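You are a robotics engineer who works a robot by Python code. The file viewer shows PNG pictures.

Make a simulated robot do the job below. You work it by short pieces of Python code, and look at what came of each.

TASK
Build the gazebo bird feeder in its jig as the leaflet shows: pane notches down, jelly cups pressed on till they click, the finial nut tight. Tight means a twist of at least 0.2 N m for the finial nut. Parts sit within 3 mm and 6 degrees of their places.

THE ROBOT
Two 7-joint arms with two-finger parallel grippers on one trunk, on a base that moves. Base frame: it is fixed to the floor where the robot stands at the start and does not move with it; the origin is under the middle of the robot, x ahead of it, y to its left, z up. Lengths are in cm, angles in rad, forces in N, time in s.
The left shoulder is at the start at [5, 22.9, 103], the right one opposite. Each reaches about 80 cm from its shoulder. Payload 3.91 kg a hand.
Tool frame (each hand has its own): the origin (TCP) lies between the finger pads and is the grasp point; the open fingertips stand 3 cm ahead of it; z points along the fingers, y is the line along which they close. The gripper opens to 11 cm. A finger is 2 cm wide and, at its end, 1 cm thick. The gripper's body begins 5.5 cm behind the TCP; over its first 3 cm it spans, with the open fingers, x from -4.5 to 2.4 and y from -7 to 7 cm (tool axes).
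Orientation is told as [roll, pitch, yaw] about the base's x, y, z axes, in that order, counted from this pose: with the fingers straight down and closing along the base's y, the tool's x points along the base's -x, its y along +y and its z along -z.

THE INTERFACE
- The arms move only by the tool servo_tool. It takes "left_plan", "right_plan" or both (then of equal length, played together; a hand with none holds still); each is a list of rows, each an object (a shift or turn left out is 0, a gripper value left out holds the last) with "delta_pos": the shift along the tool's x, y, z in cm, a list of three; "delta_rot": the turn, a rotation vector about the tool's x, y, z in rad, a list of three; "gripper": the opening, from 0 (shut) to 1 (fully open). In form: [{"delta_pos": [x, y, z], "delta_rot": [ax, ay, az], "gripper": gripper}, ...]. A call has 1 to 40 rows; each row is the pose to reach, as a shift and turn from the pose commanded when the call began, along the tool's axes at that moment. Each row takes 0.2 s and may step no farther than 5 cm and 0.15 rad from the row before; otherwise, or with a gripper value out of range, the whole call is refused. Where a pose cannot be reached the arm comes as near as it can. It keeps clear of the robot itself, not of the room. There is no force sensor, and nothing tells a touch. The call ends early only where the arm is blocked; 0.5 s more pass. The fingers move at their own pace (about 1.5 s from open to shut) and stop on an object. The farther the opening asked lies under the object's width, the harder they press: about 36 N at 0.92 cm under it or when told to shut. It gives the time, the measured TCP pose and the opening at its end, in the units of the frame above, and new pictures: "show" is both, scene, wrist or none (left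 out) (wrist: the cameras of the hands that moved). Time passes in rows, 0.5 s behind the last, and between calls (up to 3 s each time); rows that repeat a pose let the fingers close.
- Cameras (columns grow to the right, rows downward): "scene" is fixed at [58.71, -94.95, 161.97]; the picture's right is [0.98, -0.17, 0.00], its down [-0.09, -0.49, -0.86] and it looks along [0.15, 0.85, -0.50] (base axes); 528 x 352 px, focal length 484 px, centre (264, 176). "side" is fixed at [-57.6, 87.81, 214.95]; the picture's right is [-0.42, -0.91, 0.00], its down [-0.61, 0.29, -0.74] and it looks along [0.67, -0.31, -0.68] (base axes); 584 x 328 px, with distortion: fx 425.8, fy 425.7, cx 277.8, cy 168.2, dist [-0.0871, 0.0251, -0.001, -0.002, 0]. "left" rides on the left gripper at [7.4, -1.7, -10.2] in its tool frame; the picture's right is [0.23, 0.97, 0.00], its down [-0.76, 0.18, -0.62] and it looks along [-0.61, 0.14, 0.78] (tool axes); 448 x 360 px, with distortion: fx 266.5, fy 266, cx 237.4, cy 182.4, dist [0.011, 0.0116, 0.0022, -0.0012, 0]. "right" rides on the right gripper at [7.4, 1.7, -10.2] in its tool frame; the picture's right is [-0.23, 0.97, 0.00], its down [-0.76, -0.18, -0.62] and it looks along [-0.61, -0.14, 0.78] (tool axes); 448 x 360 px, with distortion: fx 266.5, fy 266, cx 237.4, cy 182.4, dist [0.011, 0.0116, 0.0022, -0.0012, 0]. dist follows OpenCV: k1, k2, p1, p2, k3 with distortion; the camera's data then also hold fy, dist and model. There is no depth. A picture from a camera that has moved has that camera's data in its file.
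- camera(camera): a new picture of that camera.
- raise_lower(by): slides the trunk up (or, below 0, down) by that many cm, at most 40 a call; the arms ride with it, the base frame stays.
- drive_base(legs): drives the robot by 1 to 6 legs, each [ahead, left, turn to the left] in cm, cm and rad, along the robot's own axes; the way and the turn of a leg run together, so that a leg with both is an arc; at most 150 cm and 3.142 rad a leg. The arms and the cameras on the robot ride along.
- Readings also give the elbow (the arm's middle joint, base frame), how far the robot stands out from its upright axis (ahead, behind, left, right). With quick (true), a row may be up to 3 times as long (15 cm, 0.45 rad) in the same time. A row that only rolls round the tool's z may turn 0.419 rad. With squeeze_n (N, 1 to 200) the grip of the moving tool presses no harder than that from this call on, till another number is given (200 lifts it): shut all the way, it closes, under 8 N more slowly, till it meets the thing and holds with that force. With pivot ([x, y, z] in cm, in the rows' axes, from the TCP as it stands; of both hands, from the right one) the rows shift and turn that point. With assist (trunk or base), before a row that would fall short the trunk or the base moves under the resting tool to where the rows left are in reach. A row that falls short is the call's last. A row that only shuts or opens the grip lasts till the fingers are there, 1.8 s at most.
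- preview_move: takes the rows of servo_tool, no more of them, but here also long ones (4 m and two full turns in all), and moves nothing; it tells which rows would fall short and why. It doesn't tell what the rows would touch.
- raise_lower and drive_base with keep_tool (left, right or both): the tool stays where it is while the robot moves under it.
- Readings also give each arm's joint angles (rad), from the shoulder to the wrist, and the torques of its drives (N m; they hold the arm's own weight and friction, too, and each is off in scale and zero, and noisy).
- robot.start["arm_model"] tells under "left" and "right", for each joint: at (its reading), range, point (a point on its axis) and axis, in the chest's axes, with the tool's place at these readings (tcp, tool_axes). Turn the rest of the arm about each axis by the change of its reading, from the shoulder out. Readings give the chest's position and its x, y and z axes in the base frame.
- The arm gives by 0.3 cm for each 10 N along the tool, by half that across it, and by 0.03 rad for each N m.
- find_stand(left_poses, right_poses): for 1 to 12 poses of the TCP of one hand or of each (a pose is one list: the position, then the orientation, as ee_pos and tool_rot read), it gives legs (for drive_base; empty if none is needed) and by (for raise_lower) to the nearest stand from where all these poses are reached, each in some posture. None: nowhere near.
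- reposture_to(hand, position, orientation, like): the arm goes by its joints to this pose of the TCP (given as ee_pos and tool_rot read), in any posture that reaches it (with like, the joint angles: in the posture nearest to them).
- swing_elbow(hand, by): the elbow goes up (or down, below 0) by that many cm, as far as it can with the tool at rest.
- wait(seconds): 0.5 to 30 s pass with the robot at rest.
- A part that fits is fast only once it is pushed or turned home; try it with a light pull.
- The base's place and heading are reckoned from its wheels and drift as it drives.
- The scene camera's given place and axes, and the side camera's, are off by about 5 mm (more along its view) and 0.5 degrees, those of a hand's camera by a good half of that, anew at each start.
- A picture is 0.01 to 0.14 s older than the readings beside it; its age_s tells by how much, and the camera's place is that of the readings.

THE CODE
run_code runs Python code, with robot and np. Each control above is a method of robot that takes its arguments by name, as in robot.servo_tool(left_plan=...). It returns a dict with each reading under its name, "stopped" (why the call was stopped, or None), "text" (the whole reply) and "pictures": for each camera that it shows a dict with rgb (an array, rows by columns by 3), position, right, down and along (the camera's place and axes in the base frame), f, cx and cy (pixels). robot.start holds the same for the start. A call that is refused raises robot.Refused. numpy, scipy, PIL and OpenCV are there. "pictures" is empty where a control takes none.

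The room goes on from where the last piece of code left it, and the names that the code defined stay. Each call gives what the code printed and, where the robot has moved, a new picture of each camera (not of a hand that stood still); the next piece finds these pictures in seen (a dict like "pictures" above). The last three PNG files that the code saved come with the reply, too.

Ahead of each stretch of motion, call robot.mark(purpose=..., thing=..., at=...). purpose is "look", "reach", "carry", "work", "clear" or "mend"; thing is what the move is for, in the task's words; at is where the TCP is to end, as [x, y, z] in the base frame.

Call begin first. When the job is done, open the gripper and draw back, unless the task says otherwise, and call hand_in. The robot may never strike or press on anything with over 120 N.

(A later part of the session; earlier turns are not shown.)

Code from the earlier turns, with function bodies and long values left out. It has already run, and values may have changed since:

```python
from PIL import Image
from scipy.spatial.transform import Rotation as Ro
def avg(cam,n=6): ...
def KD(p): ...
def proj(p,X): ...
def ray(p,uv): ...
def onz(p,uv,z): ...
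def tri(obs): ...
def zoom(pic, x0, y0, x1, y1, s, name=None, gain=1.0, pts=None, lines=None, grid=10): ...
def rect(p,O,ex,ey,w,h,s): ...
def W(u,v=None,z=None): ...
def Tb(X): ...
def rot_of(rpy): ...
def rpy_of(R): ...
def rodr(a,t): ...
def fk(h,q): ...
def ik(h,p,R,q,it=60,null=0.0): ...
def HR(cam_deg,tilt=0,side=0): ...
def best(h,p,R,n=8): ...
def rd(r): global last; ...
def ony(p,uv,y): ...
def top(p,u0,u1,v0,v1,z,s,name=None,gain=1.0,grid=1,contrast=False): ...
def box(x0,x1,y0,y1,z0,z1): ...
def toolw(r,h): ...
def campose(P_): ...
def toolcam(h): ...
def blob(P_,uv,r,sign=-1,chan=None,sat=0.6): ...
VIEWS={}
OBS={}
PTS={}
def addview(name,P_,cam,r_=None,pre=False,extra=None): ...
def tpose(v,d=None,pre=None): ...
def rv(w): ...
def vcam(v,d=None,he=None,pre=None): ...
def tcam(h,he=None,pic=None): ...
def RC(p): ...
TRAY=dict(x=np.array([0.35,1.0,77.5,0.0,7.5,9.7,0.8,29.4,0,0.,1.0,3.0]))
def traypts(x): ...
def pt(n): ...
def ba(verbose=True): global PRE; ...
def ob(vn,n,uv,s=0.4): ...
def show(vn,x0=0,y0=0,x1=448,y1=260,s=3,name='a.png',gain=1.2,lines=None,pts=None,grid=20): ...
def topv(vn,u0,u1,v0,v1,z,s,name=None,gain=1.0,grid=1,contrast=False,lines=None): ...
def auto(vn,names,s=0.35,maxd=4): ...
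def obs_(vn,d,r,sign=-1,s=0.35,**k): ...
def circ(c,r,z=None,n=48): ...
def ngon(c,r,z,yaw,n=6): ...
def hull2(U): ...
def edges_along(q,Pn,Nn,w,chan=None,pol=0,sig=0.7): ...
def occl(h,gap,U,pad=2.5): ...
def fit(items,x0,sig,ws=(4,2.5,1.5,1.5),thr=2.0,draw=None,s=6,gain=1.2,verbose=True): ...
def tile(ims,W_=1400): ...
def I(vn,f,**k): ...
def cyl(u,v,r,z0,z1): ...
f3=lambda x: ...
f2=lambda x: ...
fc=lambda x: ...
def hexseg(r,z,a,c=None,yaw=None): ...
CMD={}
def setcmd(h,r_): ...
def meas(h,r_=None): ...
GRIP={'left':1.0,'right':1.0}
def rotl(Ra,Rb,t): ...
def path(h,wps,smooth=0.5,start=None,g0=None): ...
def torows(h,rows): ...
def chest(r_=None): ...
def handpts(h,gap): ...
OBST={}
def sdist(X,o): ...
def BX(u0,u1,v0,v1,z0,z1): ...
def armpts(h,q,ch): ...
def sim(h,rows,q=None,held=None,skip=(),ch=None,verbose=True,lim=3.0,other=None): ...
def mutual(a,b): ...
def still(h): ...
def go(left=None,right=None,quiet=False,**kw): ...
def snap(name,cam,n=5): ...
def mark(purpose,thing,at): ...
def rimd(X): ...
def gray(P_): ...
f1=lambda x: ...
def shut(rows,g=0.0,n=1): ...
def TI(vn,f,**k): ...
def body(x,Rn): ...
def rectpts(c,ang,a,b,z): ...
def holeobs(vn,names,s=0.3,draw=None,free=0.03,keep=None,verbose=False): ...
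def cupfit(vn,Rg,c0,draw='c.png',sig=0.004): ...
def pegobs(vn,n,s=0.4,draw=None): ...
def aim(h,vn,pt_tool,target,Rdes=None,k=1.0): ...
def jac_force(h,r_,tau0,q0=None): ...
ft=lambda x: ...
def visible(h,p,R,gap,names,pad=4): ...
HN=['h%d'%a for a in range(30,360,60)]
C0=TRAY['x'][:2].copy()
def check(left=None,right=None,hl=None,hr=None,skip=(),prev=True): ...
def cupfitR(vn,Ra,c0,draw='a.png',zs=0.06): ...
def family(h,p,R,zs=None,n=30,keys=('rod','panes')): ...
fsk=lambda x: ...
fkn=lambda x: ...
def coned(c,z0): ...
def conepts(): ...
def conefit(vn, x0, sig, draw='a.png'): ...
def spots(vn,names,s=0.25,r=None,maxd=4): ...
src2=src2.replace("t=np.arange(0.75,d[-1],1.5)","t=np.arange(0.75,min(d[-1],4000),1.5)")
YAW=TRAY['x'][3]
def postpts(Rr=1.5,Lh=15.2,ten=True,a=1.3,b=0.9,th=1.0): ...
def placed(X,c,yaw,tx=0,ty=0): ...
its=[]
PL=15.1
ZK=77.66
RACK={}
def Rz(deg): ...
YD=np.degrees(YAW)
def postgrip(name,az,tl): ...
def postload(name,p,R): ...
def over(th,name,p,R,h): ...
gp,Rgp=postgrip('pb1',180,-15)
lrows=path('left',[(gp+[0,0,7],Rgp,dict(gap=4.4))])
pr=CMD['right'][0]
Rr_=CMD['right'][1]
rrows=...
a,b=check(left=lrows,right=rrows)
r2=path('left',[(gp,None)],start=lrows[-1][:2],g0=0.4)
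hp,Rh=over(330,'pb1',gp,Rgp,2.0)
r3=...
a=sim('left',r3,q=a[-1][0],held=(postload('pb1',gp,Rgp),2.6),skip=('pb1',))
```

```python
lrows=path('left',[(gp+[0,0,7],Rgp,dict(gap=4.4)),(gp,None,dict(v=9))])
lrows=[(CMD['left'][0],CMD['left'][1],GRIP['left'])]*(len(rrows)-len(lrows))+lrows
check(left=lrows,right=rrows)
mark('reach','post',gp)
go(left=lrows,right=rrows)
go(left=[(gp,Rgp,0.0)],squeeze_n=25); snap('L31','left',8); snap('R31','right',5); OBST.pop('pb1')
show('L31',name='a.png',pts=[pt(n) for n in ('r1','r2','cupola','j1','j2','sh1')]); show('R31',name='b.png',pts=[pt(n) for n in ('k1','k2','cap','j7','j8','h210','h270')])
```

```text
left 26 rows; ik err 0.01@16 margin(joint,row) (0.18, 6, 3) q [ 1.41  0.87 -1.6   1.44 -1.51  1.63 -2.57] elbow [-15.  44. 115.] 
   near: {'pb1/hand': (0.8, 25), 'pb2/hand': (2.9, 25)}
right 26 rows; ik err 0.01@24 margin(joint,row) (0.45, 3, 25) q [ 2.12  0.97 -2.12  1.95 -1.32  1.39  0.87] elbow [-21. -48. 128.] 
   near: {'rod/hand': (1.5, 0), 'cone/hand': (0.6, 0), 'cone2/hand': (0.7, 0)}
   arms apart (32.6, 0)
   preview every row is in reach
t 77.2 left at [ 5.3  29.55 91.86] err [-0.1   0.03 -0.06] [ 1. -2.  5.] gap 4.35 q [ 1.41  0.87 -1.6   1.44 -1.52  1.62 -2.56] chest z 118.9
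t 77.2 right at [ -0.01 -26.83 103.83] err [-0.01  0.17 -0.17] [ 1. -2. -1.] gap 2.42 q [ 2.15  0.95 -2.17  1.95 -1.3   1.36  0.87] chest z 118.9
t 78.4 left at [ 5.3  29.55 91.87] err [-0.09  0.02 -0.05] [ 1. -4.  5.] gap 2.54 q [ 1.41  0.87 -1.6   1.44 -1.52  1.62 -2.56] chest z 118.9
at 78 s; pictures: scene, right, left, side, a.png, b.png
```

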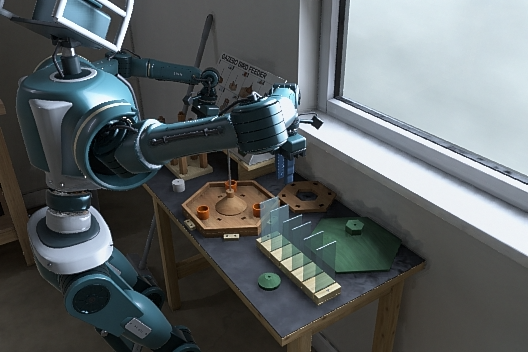

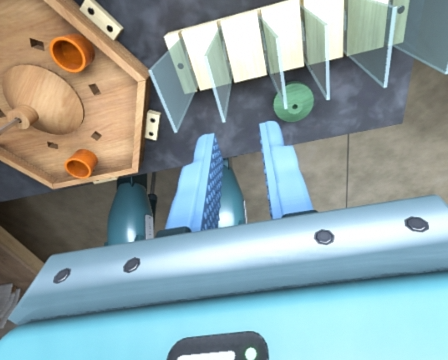

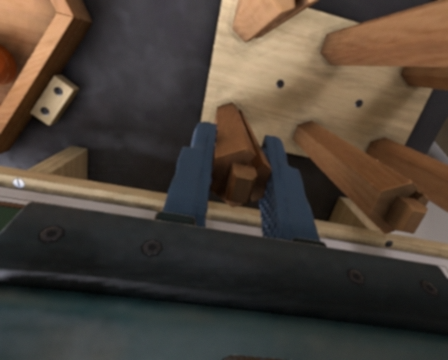

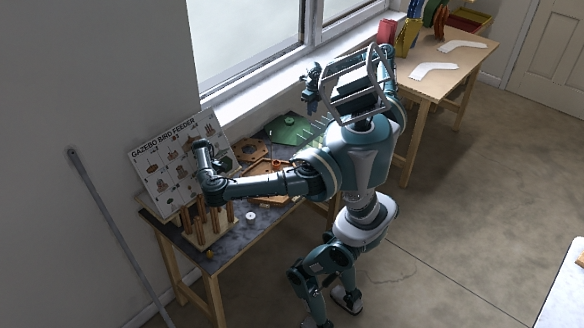

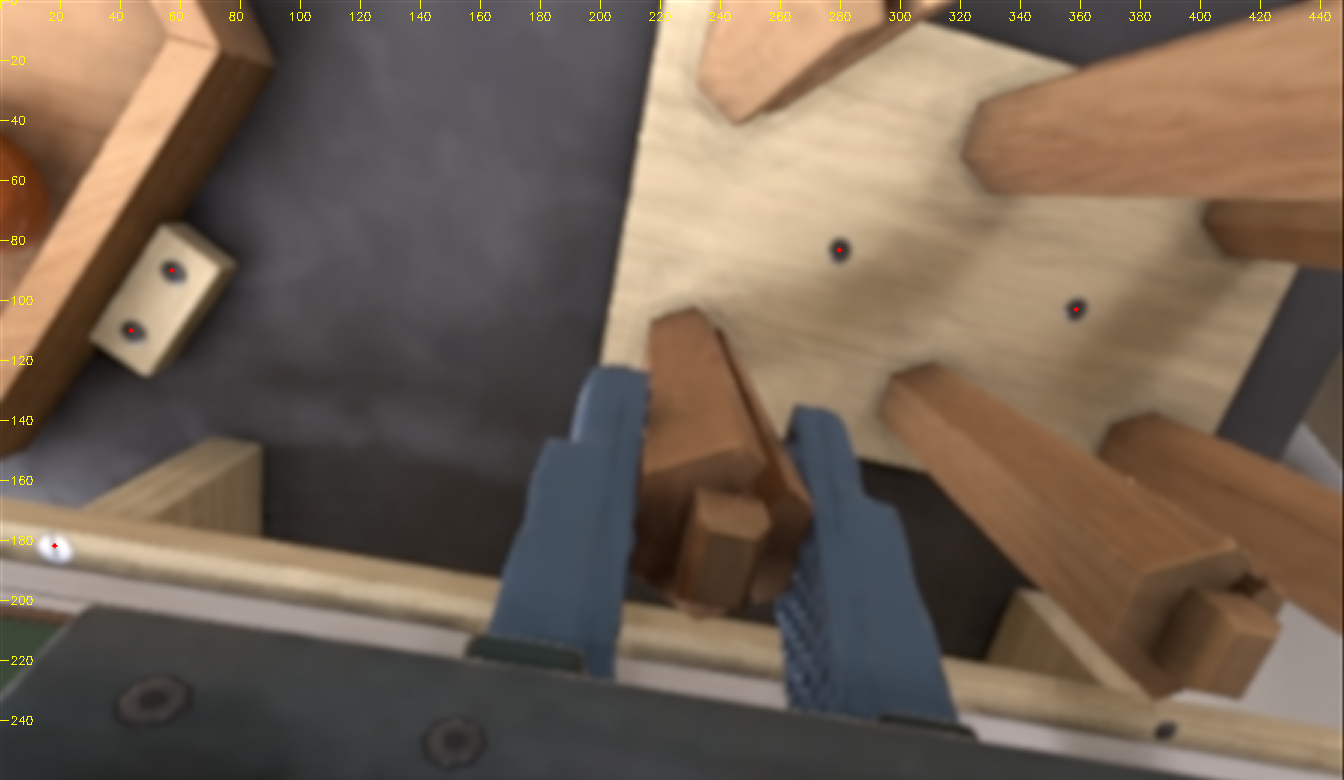

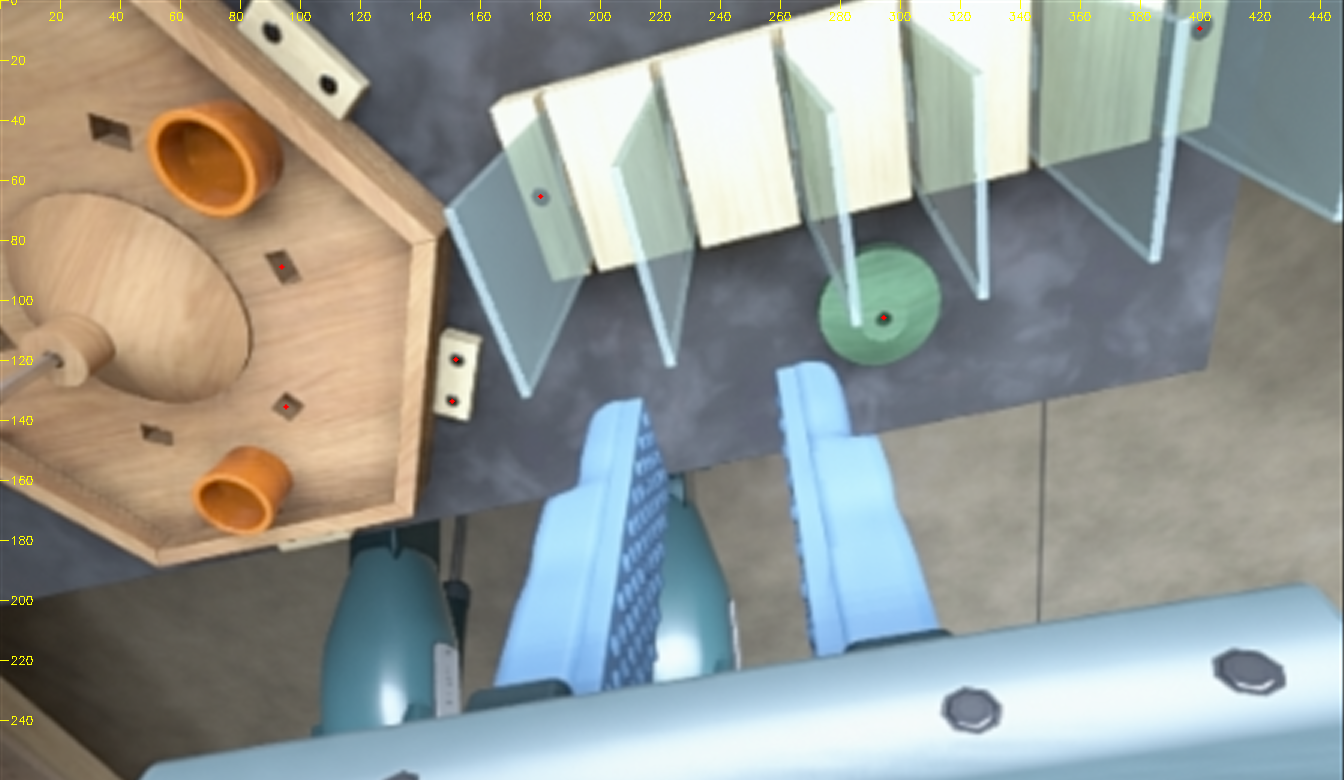

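```python
spots('L31',['r1','r2','j1','j2'],0.3); holeobs('R31',['h330','h270','h210','h150'],0.3); spots('R31',['k1','k2','cap','j5','j6','j7','j8'],0.35); ba()
def seg(a,b,lo=0.12,hi=0.88,n=4): return a+np.linspace(lo,hi,n)[:,None]*(b-a)
TEN=[1.34,0.9,1.0]
def postitems(mk,pose,x0,cam,top=True,tenon=True,**kw):
    "edges of a post seen from cam; pose(x,X) maps post coordinates"
    B=ngon((0,0),1.5,0,0); T=ngon((0,0),1.5,PL,0); Bw=pose(x0,B); cen=Bw[:6].mean(0)
    fr=[((Bw[i]+Bw[i+1])/2-cen)@(cam-(Bw[i]+Bw[i+1])/2)>0.03*np.linalg.norm(cam-cen) for i in range(6)]; its=[]
    for i in range(6):
        if fr[i]: its.append(mk(lambda x,i=i:pose(x,seg(B[i],B[i+1],0.15,0.85)),line=True,thr=1.5,**kw))
        if fr[i]!=fr[i-1]: its.append(mk(lambda x,i=i:pose(x,seg(B[i],T[i],0.02,0.95,8)),line=True,thr=2.5,s=1.2,**kw))
        if top and fr[i]: its.append(mk(lambda x,i=i:pose(x,seg(T[i],T[i+1])),line=True,thr=1.5,s=1.0,**kw))
    if tenon: its.append(mk(lambda x:pose(x,rectpts((0,0),0,TEN[0],TEN[1],PL+TEN[2])),thr=1.5,s=1.0,**kw))
    return its
def postfit(vn,Ra,x0,sig,draw='a.png',ws=(3,2,1.5,1.5),**k):
    pose=lambda x,X:placed(X,x[:3],x[5],x[3],x[4])@Ra
    its=postitems(lambda f,**kw:TI(vn,f,**kw),pose,np.array(x0),tcam(VIEWS[vn]['cam'])['position'],**k)
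    return fit(its,x0,sig,ws=ws,draw=(draw,900) if draw else None,gain=1.5)
pa,Ra=tpose(VIEWS['L31']); print(pa-gp)
xq=postfit('L31',Ra,np.r_[RACK['pb1']-pa,0,0,YAW],[.2,.2,.03,.02,.02,.02]); print(xq[:3]+pa-RACK['pb1'])
```

```text
rms 0.45
left [ 0.11 -0.02  0.12  0.96 -1.09 -2.05] +- [0.03 0.02 0.04 1.05 1.21 0.92]
right [ 0.25 -0.09 -0.35 -1.83  2.36 -2.02] +- [0.03 0.02 0.04 0.76 0.93 0.83]
scene [ 0.28 -0.16 -0.13  9.56  7.47  1.31] +- [0.34 0.32 0.48 2.78 2.91 2.02]
side [ 0.26 -0.18 -0.81  3.36  1.12  3.86] +- [0.69 0.69 0.81 4.05 4.06 3.35]
pre [-0.055, 0.128, -0.0]
tray [-0.123, 1.05, 77.59, -0.007, 7.505, 9.803, 0.67, 29.13, 0.028, -0.002, 0.987, 2.997] 
  +- [0.018, 0.02, 0.038, 0.001, 0.009, 0.025, 0.049, 0.109, 0.04, 0.04, 0.013, 0.033]
[-0.1   0.05  0.  ]
fit [-0.192, -0.047, -14.248, 0.005, 0.005, -0.007] +- [0.021, 0.029, 0.029, 0.002, 0.002, 0.015] n/mad [(7, 0.09), (20, 1.3), (4, 0.38), (7, 0.12), (16, 0.32), (9, 0.18), (57, 0.73)]
[ 0.02 -0.    0.01]
at 78 s; pictures: a.png
```

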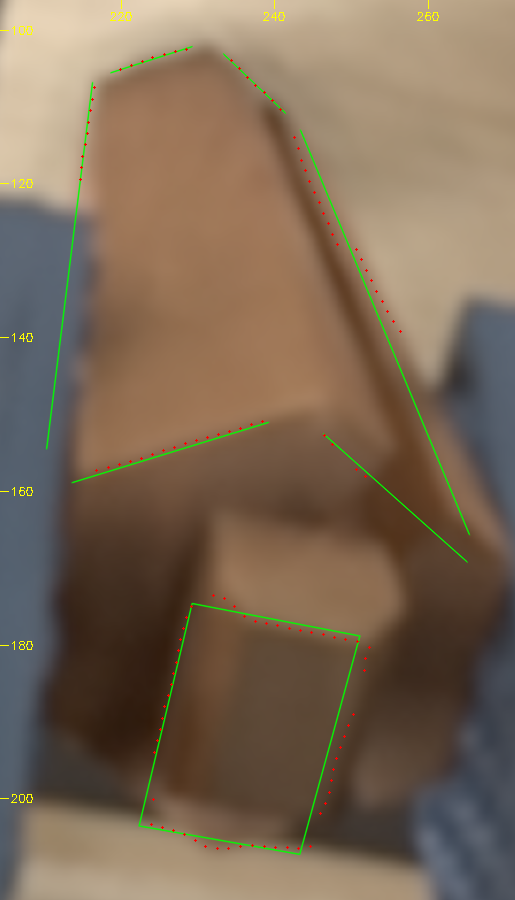

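```python
def postlines(c,yaw,tx=0,ty=0):
    return [placed(X,c,yaw,tx,ty) for X in (ngon((0,0),1.5,PL,0),rectpts((0,0),0,TEN[0],TEN[1],PL),rectpts((0,0),0,TEN[0],TEN[1],PL+TEN[2]))]
L_=postlines(RACK['pb1'],YAW)+postlines(RACK['pb2'],YAW)
Image.fromarray(tile([show('L31',205,140,275,215,9,None,gain=2,pts=[],grid=10),show('L31',365,170,435,240,9,None,gain=1.5,pts=[],grid=10),show('L31',205,140,275,215,9,None,gain=2,pts=[],grid=10,lines=L_),show('L31',365,170,435,240,9,None,gain=1.5,pts=[],grid=10,lines=L_)])).save('a.png')
```

```text
at 78 s; pictures: a.png
```

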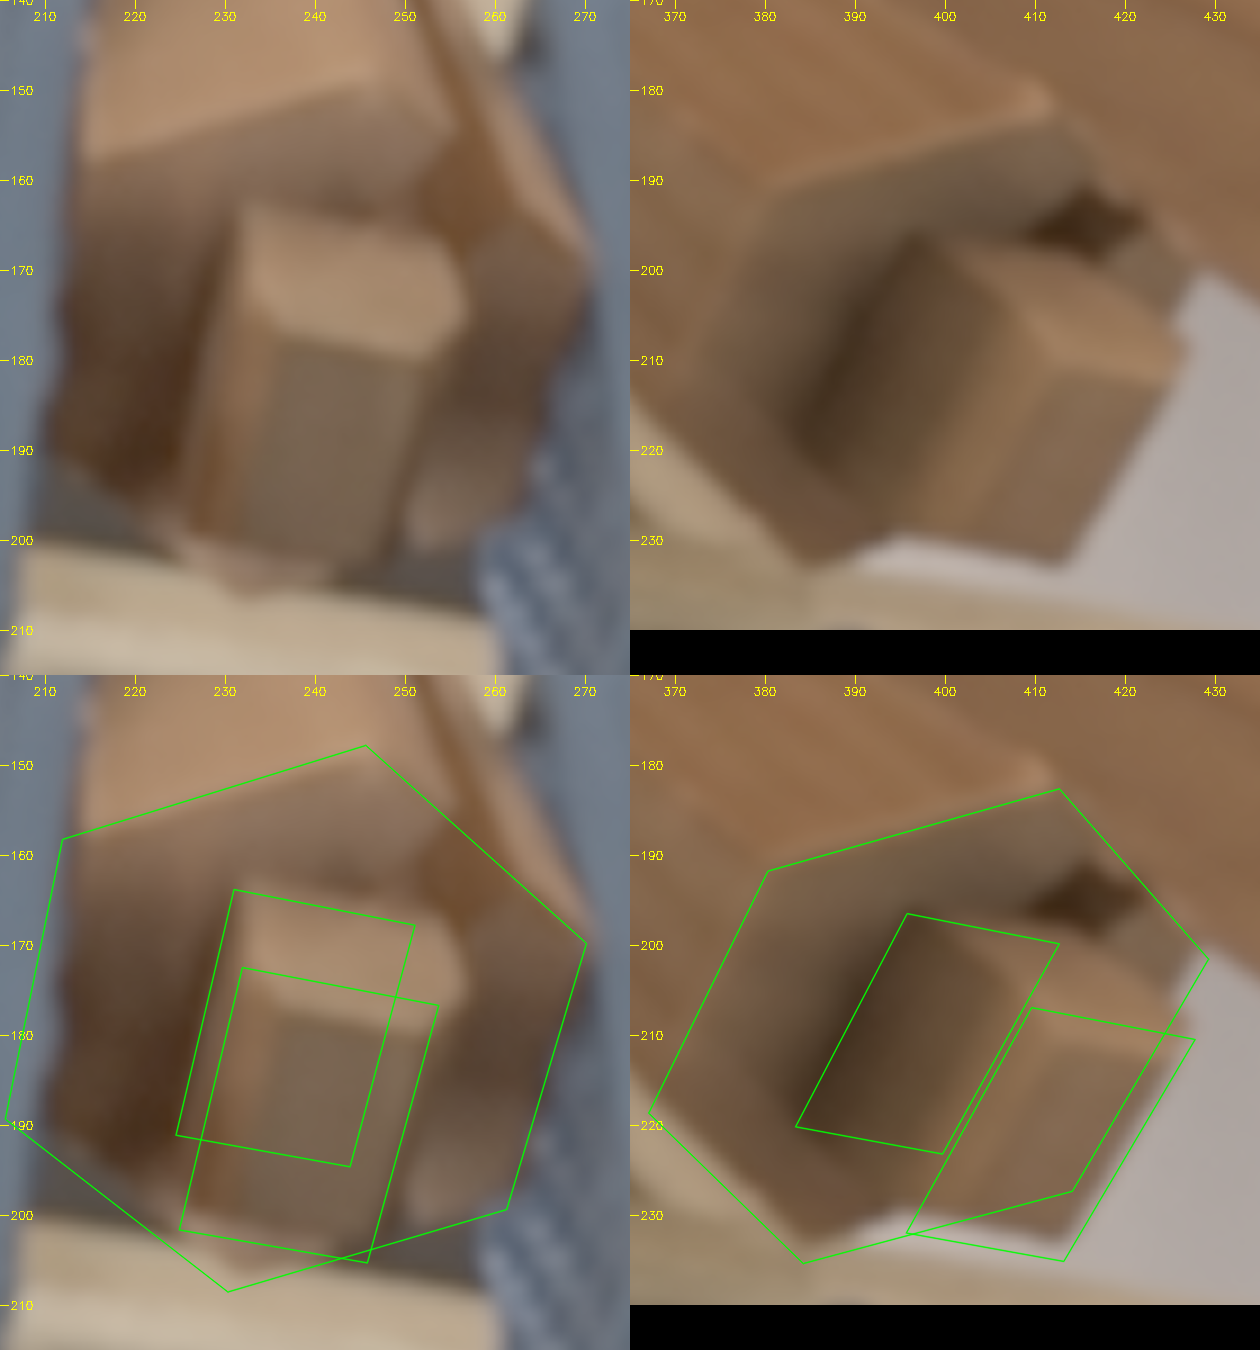

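```python
TEN=[1.1,0.7,1.0]
hp,Rh=over(330,'pb1',pa,Rgp,2.0)
rows=path('left',[(gp+[0,0,2.5],None,dict(v=6)),(gp+[0.3,-5,8],None),((8.3,9,gp[2]+8),HR(215,-15)),(hp+[1,0.5,5],Rh),(hp,None,dict(v=9))])
check(left=rows,hl=(postload('pb1',gp,Rgp),2.6))
mark('carry','post',hp-[0,0,2])
go(left=rows); snap('L32','left',8); snap('R32','right',5)
print(visible('left',*tpose(VIEWS['L32']),2.6,HN+['j3','j4','j5','j6','j7','j8','k1']))
show('L32',name='a.png',pts=[pt(n) for n in HN+['j3','j4','j5','j6']]); show('R32',0,0,120,100,9,name='b.png',pts=[pt(n) for n in HN],grid=10)
```

```text
left 17 rows; ik err 0.01@1 margin(joint,row) (0.26, 6, 4) q [ 1.44  0.24 -1.59  1.32 -1.46  1.36 -1.04] elbow [ -7.  27. 115.] 
   near: {'table/load': (0.8, 0), 'prack/load': (-0.8, 0), 'shelf/load': (2.2, 9), 'leaflet/load': (2.8, 8), 'rod/hand': (1.9, 16), 'cupC/load': (1.5, 16), 'tray/load': (1.0, 16), 'cone2/load': (2.0, 16)}
   arms apart (11.7, 13)
   preview every row is in reach
t 82.3 left at [ 6.36 -2.63 93.7 ] err [-0.06 -0.09 -0.15] [-0.  4.  0.] gap 2.54 q [ 1.44  0.24 -1.59  1.32 -1.46  1.36 -1.04] chest z 118.98
{'h30': [248, 178], 'h150': [360, 144], 'h210': [352, 74], 'h270': [280, 56], 'h330': [227, 115], 'j4': [165, 158], 'j5': [198, 12], 'j6': [182, 34]}
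at 82 s; pictures: scene, left, side, a.png, b.png
```

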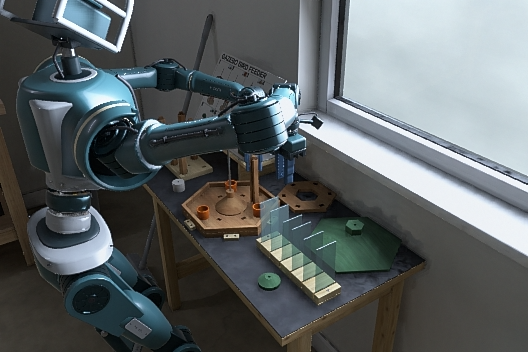

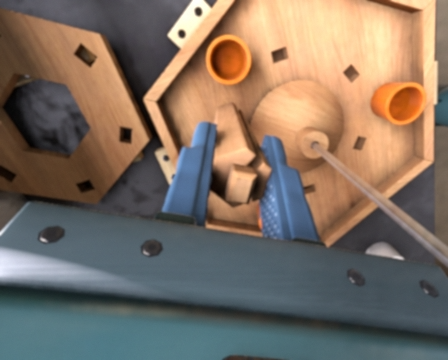

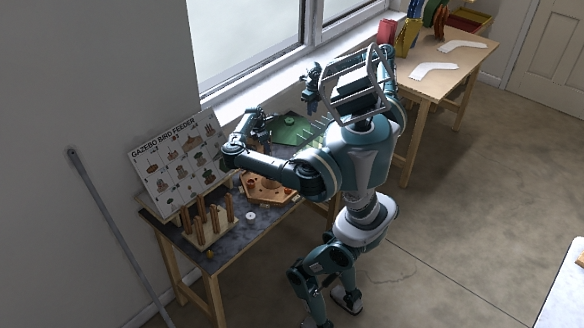

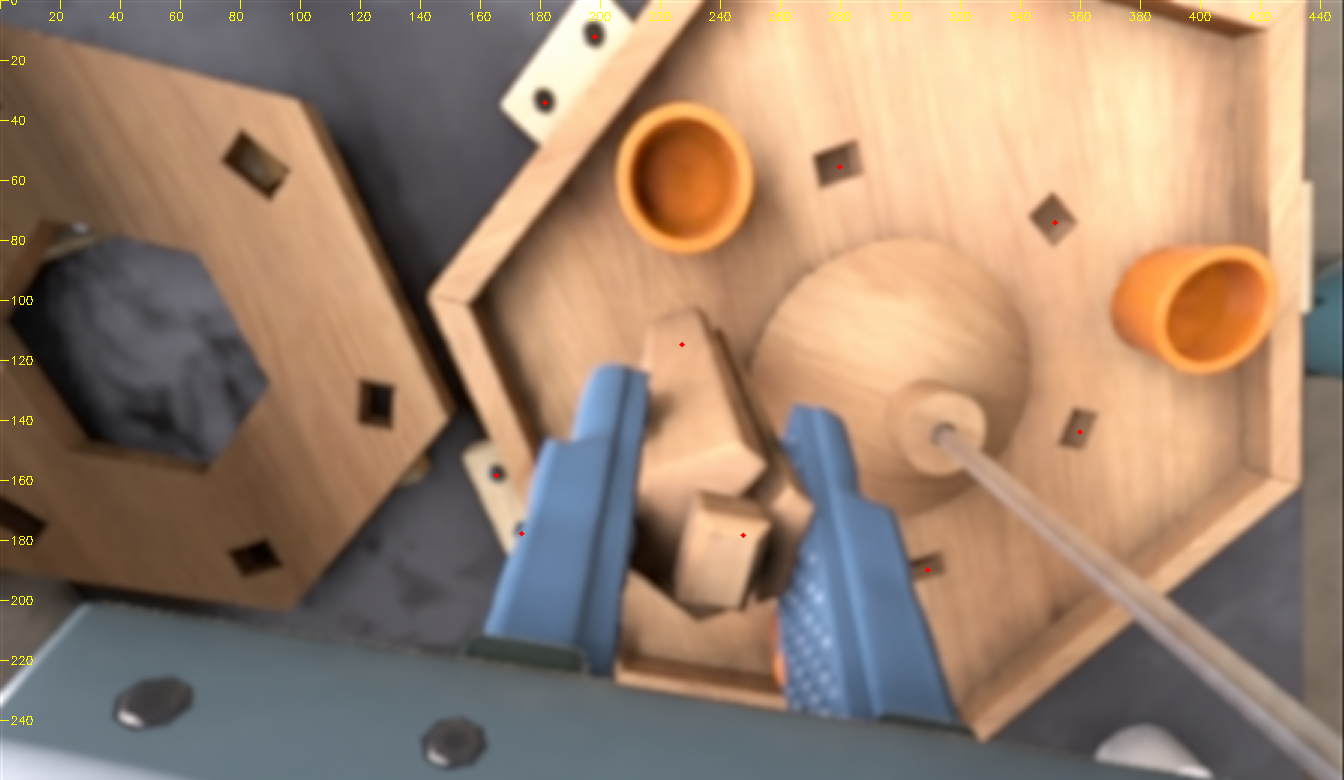

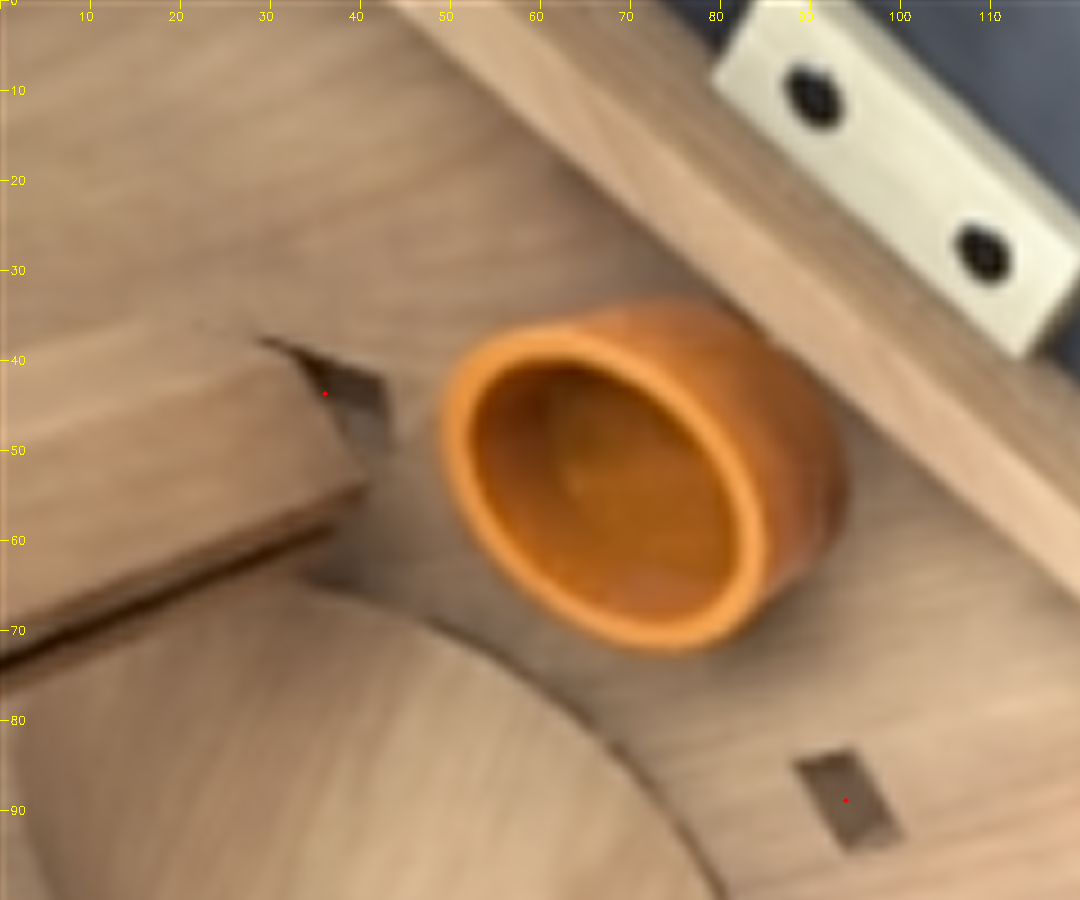

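```python
holeobs('L32',['h270','h210','h150'],0.25); spots('L32',['j4','j5','j6'],0.35); holeobs('L32',['g210','g150','g270'][:2],0.3,free=0.1,verbose=True); ba(False)
xq2=postfit('L32',Ra,np.r_[RACK['pb1']-pa,0,0,YAW],[.15,.15,.03,.01,.01,.01],ws=(2.5,1.5,1.5))
def poststate(vn,xq,th):
    p,R=tpose(VIEWS[vn]); Q=R@Ra.T; Rp_=Q@rv(np.array([xq[3],xq[4],0]))@rv(np.array([0,0,xq[5]])); b=p+Q@xq[:3]
    Rw=Rz(th-270+np.degrees(TRAY['x'][3])); e=Ro.from_matrix(Rp_@Rw.T).as_rotvec()
    print(vn,'foot-hole',b-pt('h%d'%th),'rot mrad',np.round(e*1e3,1),'track',p-CMD[VIEWS[vn]['cam']][0]); return b,rv(-e)@R
b,Rdes=poststate('L32',xq2,330)
v=VIEWS['R32']; v['p'],v['R']=tpose(VIEWS['R31'])
holeobs('R32',['h270','h210','h150'],0.3); spots('R32',['k1','k2','cap','j5','j6','j7','j8'],0.35); ba(False)
p,R=tpose(VIEWS['L32']); Q=R@Ra.T
show('R32',0,20,70,90,14,name='b.png',pts=[],grid=10,lines=[b+ngon((0,0),1.5,0,xq2[5])@Q.T]+[b+np.array([X,X+[0,0,15]])@Q.T for X in ngon((0,0),1.5,0,xq2[5])[:6]])
```

```text
fit [16.533, -11.653, 1.132, 1.549] +- [0.013, 0.013, 0.025, 0.026] n/mad [(45, 0.06)]
fit [16.604, -4.195, 1.08, 1.513] +- [0.017, 0.018, 0.032, 0.035] n/mad [(35, 0.05)]
fit [-0.16, -0.163, -14.258, -0.013, -0.009, -0.008] +- [0.028, 0.033, 0.029, 0.002, 0.002, 0.009] n/mad [(6, 0.61), (16, 0.32), (4, 1.19), (7, 0.16), (18, 0.25), (8, 0.27), (34, 0.35)]
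L32 foot-hole [ 0.05 -0.04  1.99] rot mrad [ -3.4 -11.3  -5.7] track [-0.02  0.03 -0.02]
at 82 s; pictures: a.png, b.png
```

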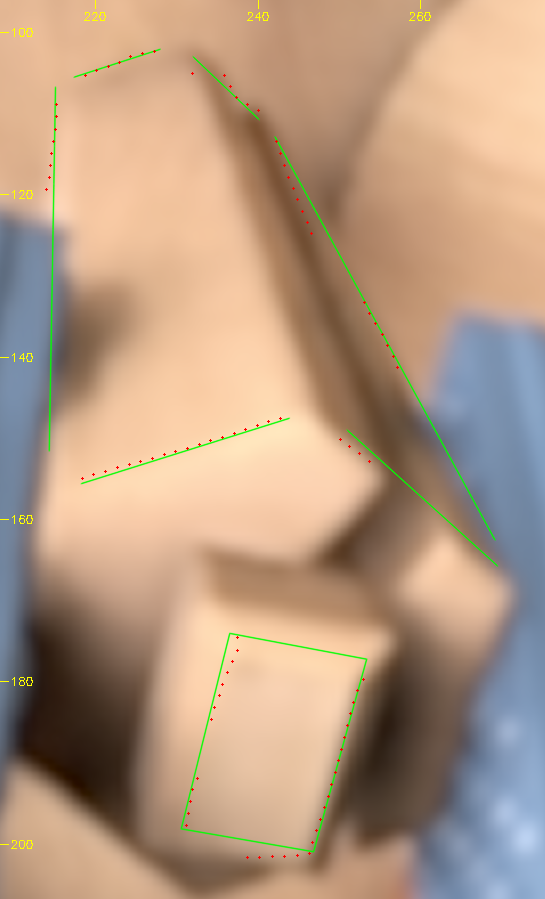

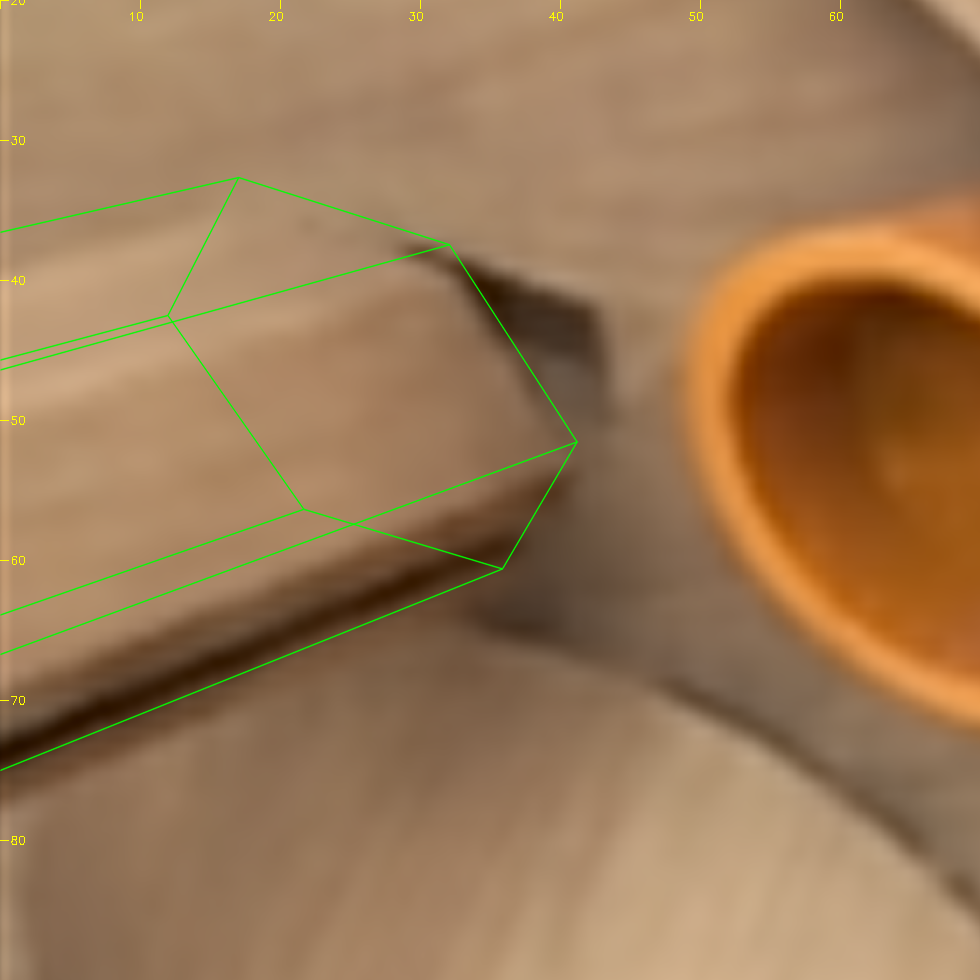

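```python
xq=np.r_[RACK['pb1']-pa+[0.01,0,0],0,0,YAW]; b,Rdes=poststate('L32',xq,330); tau0=last['left_joint torques']
pn,Rn=aim('left','L32',Ra.T@xq[:3],pt('h330'),Rdes)
go(left=path('left',[(pn+[0,0,1.5],Rn,dict(v=1.5)),(pn+[0,0,0.3],None,dict(v=2))],smooth=0.3)); snap('L33','left',6)
def loc(vn,hs,sp=(),s=0.25):
    v=VIEWS[vn]; vis=visible(v['cam'],*tpose(v),v['gap'],list(hs)+list(sp),5)
    holeobs(vn,[n for n in hs if n in vis],s); spots(vn,[n for n in sp if n in vis],0.35); ba(False)
loc('L33',['h270','h210','h150'],['j4','j5','j6']); poststate('L33',xq,330); print(jac_force('left',last,tau0))
def same(a,b,box=(195,85,285,215),s=6,name='a.png',gain=1.2): Image.fromarray(np.hstack([show(v,*box,s,None,pts=[],grid=10,gain=gain) for v in (a,b)])).save(name)
same('L32','L33')
```

```text
L32 foot-hole [-0.08 -0.02  1.98] rot mrad [-4.6  4.3 -4.6] track [-0.02  0.03 -0.02]
t 83.9 left at [ 6.5  -2.66 92.03] err [ 0.07 -0.07 -0.14] [4. 1. 4.] gap 2.54 q [ 1.41  0.23 -1.61  1.31 -1.48  1.33 -1.03] chest z 118.98
L33 foot-hole [0.02 0.02 0.28] rot mrad [ 4.1 -2.5  3.5] track [-0.03 -0.   -0.04]
[-1.51 -1.07 -0.79]
at 84 s; pictures: scene, left, side, a.png
```

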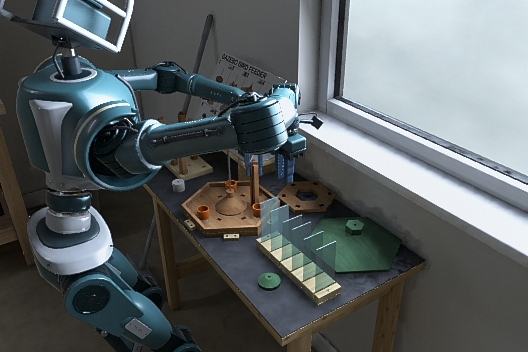

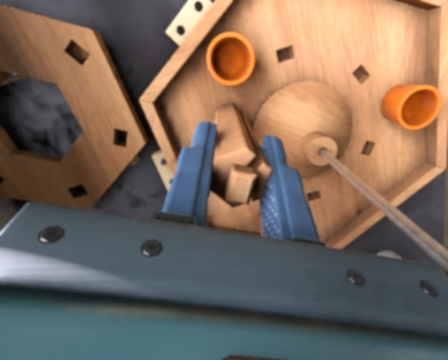

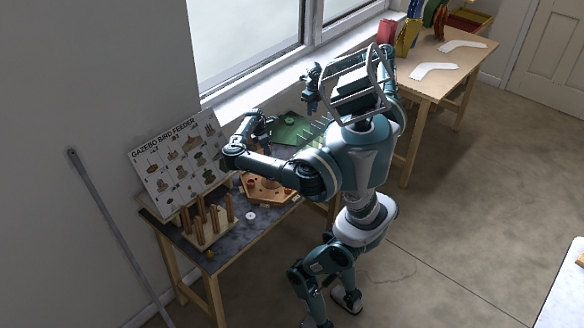

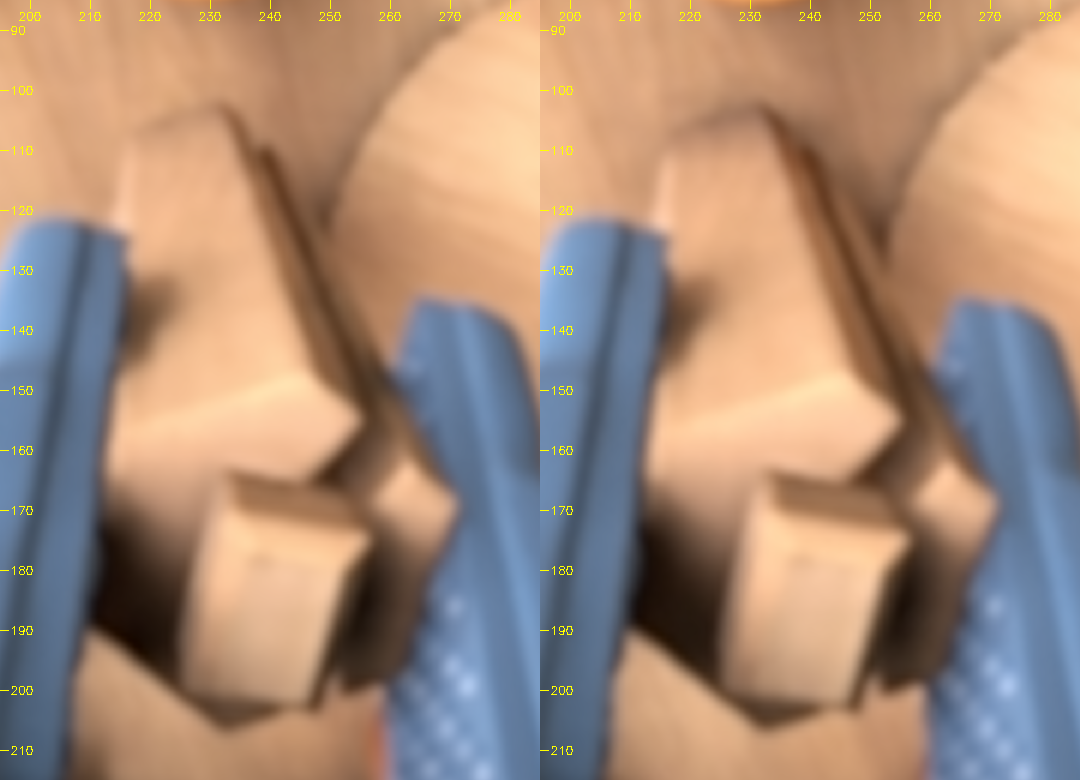

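```python
go(left=path('left',[(pn-[0,0,0.4],None,dict(v=2))],smooth=0.2)); snap('L34','left',5); loc('L34',['h270','h210','h150'],['j4','j5','j6']); poststate('L34',xq,330); print(jac_force('left',last,tau0))
mark('clear','post',pn+[0,0,7])
go(left=[(pn-[0,0,0.05],Rn,GRIP['left']),(pn-[0,0,0.05],Rn,4.2/11)]); snap('L35','left',6); loc('L35',['h270','h210','h150'],['j4','j5','j6'])
def placedfit(vns,th,draw='a.png',sig=(.02,.02,.15,.03,.03,.01)):
    x0=np.r_[pt('h%d'%th),0,0,np.radians(th-270)+TRAY['x'][3]]; pose=lambda x,X:placed(X,x[:3],x[5],x[3],x[4]); its=[]
    for vn in vns: its+=postitems(lambda f,**kw:I(vn,f,**kw),pose,x0,vcam(vn)['position'])
    x=fit(its,x0,sig,ws=(2.5,1.5,1.5),draw=(draw,700) if draw else None,gain=1.3); print('post',th,'dz',round(x[2]-x0[2],3),'lean at top',np.round([x[4]*PL,-x[3]*PL],2)); return x
placedfit(['L35'],330)
OBST['P330']=('cyl',*pt('h330')[:2],1.45,77,93.7)
```

```text
t 84.6 left at [ 6.38 -2.64 91.73] err [-0.05 -0.05  0.26] [3. 2. 2.] gap 2.54 q [ 1.41  0.23 -1.61  1.3  -1.48  1.32 -1.04] chest z 118.81
L34 foot-hole [ 0.01 -0.01 -0.02] rot mrad [ 3.2 -1.5  3.2] track [-0.03 -0.03  0.36]
[  3.52  -3.72 -11.3 ]
t 85.3 left at [ 6.34 -2.73 91.59] err [-0.09 -0.14 -0.23] [3. 2. 2.] gap 4.24 q [ 1.41  0.23 -1.61  1.3  -1.48  1.32 -1.04] chest z 118.78
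fit [6.343, -2.761, 77.62, 0.001, -0.006, 1.035] +- [0.018, 0.016, 0.083, 0.003, 0.001, 0.009] n/mad [(7, 0.46), (25, 0.67), (11, 0.6), (8, 0.1), (18, 0.95), (29, 0.75), (42, 0.36)]
post 330 dz 0.031 lean at top [-0.09 -0.02]
at 85 s; pictures: scene, left, side, a.png
```

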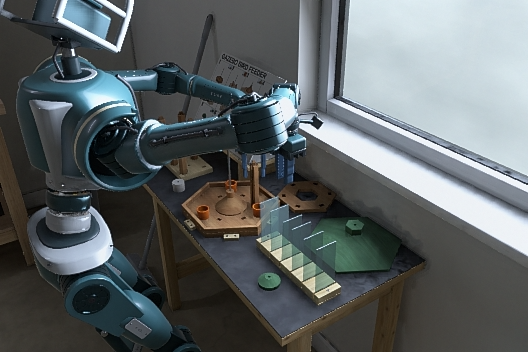

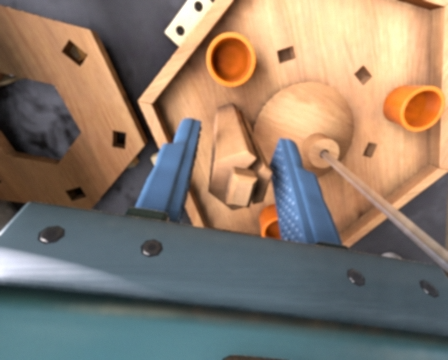

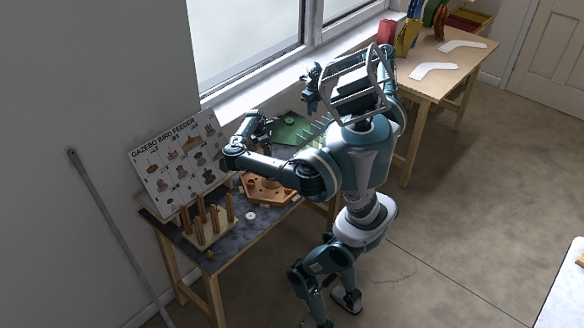

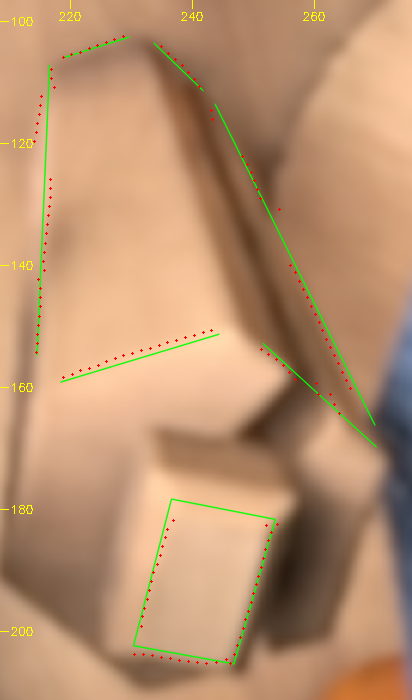

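```python
def planpost(name,az,tl,th,via_in,via_out,run=False):
    gp,Rgp=postgrip(name,az,tl); pc=CMD['left'][0]
    r1=path('left',[(pc+[0,0,6.5],None,dict(v=14))]+via_in+[(gp+[0,0,7],Rgp,dict(gap=4.4)),(gp,None,dict(v=9))])
    a,b=check(left=r1)
    hp,Rh=over(th,name,gp,Rgp,2.0)
    r3=path('left',[(gp+[0,0,2.5],None,dict(v=6))]+via_out(gp,Rgp,hp,Rh)+[(hp,Rh,dict(v=9)),(hp-[0,0,2],None,dict(v=8))],start=(gp,Rgp),g0=0)
    a=sim('left',r3,q=a[-1][0],held=(postload(name,gp,Rgp),2.6),skip=(name,'table','prack')); mutual(a,b)
    return dict(name=name,th=th,gp=gp,Rgp=Rgp,r1=r1,via_out=via_out)
PP=planpost('pf1',180,12,270,[((8,5,100),HR(230,-12)),((4,20,100),HR(195,3))],
   lambda gp,Rgp,hp,Rh:[(gp+[-2,-5,7],None),((-12,12,gp[2]+7),None),((-12,-4,gp[2]+7),None),(hp+[-1,-1,4.5],Rh)])
```

```text
left 19 rows; ik err 0.01@0 margin(joint,row) (0.3, 4, 14) q [ 1.44  1.3  -1.73  2.18 -1.94  1.23 -2.19] elbow [-27.  52. 117.] 
   near: {'rod/hand': (1.6, 3), 'P330/hand': (0.6, 2), 'pf1/hand': (0.8, 18), 'pf2/hand': (2.9, 18)}
   arms apart (11.4, 2)
   preview every row is in reach
left 21 rows; ik err 0.01@1 margin(joint,row) (0.04, 4, 7) q [ 1.44  0.1  -1.7   1.65 -1.92  1.44 -1.55] elbow [ -6.  23. 115.] 
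   near: {'cupB/load': (2.8, 11), 'rod/hand': (2.0, 20), 'cupC/load': (1.6, 18), 'tray/load': (0.0, 19), 'cone2/load': (1.3, 19), 'rod/arm': (1.8, 20)}
   arms apart (9.5, 15)
at 85 s; pictures: scene, side
```

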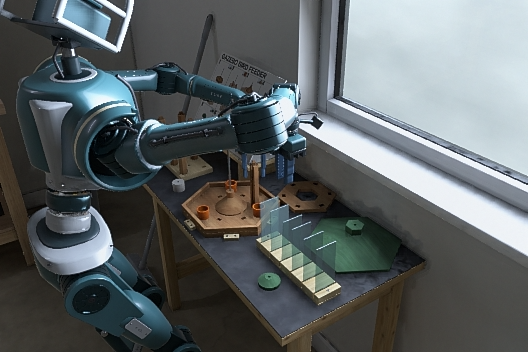

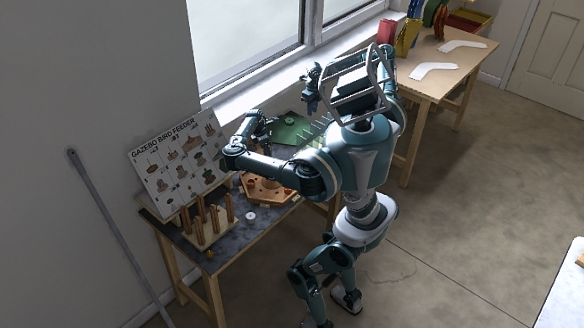

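```python
PP=planpost('pf1',180,15,270,[((8.5,4,100),HR(232,-13)),((5,20,100),HR(197,3))],
   lambda gp,Rgp,hp,Rh:[(gp+[-1,-5,7],None),((-8.3,12,gp[2]+7),None),((-8.3,-5.5,gp[2]+7),None),(hp+[-1,-1,4.5],Rh)])
NV=[36]
def nm(c): NV[0]+=1; return c+str(NV[0])
def fetch(PP):
    global pa,Ra,xq
    mark('reach','post',PP['gp']); go(left=shut(PP['r1']),squeeze_n=25); vn=nm('L'); snap(vn,'left',6); OBST.pop(PP['name']); PP['vg']=vn
    v=VIEWS[vn]; vis=visible('left',*tpose(v),2.6,['r1','r2','j1','j2','cupola','sh1']); print(vis)
    show(vn,name='a.png',pts=[pt(n) for n in vis],lines=[placed(ngon((0,0),1.5,z,0),RACK[PP['name']],YAW) for z in (0,PL)])
def carry(PP,sp):
    global pa,Ra,xq
    vn=PP['vg']; spots(vn,sp,0.3); ba(False); pa,Ra=tpose(VIEWS[vn]); name,th=PP['name'],PP['th']; gp,Rgp=CMD['left']
    xq=np.r_[RACK[name]-pa,0,0,YAW]; xf=postfit(vn,Ra,xq,[.15,.15,.03,.005,.005,.01],draw=None,ws=(2.5,1.5,1.5)); print('track',pa-gp,'foot fit - nominal',xf[:3]-xq[:3])
    hp,Rh=over(th,name,pa,Ra,1.7)
    rows=path('left',[(gp+[0,0,2.5],None,dict(v=6))]+PP['via_out'](gp,Rgp,hp,Rh)+[(hp,Rh,dict(v=9))])
    mark('carry','post',hp-[0,0,1.7]); go(left=rows); v2=nm('L'); snap(v2,'left',6); PP['vh']=v2
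    vis=visible('left',*tpose(VIEWS[v2]),2.6,HN+['j%d'%i for i in range(1,9)]); print(vis)
    show(v2,name='a.png',pts=[pt(n) for n in vis]); same(vn,v2,box=PP.get('box',(195,0,295,215)),s=4.5,name='b.png')
fetch(PP)
```

```text
left 19 rows; ik err 0.01@0 margin(joint,row) (0.27, 4, 14) q [ 1.44  1.32 -1.74  2.21 -2.    1.2  -2.16] elbow [-27.  52. 117.] 
   near: {'rod/hand': (1.7, 3), 'P330/hand': (0.6, 2), 'pf1/hand': (0.8, 18), 'pf2/hand': (2.9, 18)}
   arms apart (11.4, 2)
   preview every row is in reach
left 20 rows; ik err 0.00@10 margin(joint,row) (0.12, 4, 7) q [ 1.44  0.11 -1.71  1.69 -1.98  1.45 -1.51] elbow [ -6.  23. 114.] 
   near: {'cupB/load': (2.8, 10), 'rod/hand': (2.0, 19), 'cupC/load': (1.6, 17), 'tray/load': (0.0, 18), 'cone2/load': (1.3, 18), 'rod/arm': (2.2, 19)}
   arms apart (9.4, 14)
t 90.6 left at [-3.22 29.44 91.84] err [ 0.01 -0.14 -0.08] [ 3. -2. -2.] gap 2.53 q [ 1.38  1.32 -1.7   2.21 -2.02  1.2  -2.15] chest z 119.29
{'r1': [278, 93], 'r2': [355, 111], 'j1': [74, 89], 'j2': [67, 103], 'sh1': [69, 184]}
at 91 s; pictures: scene, left, side, a.png
```

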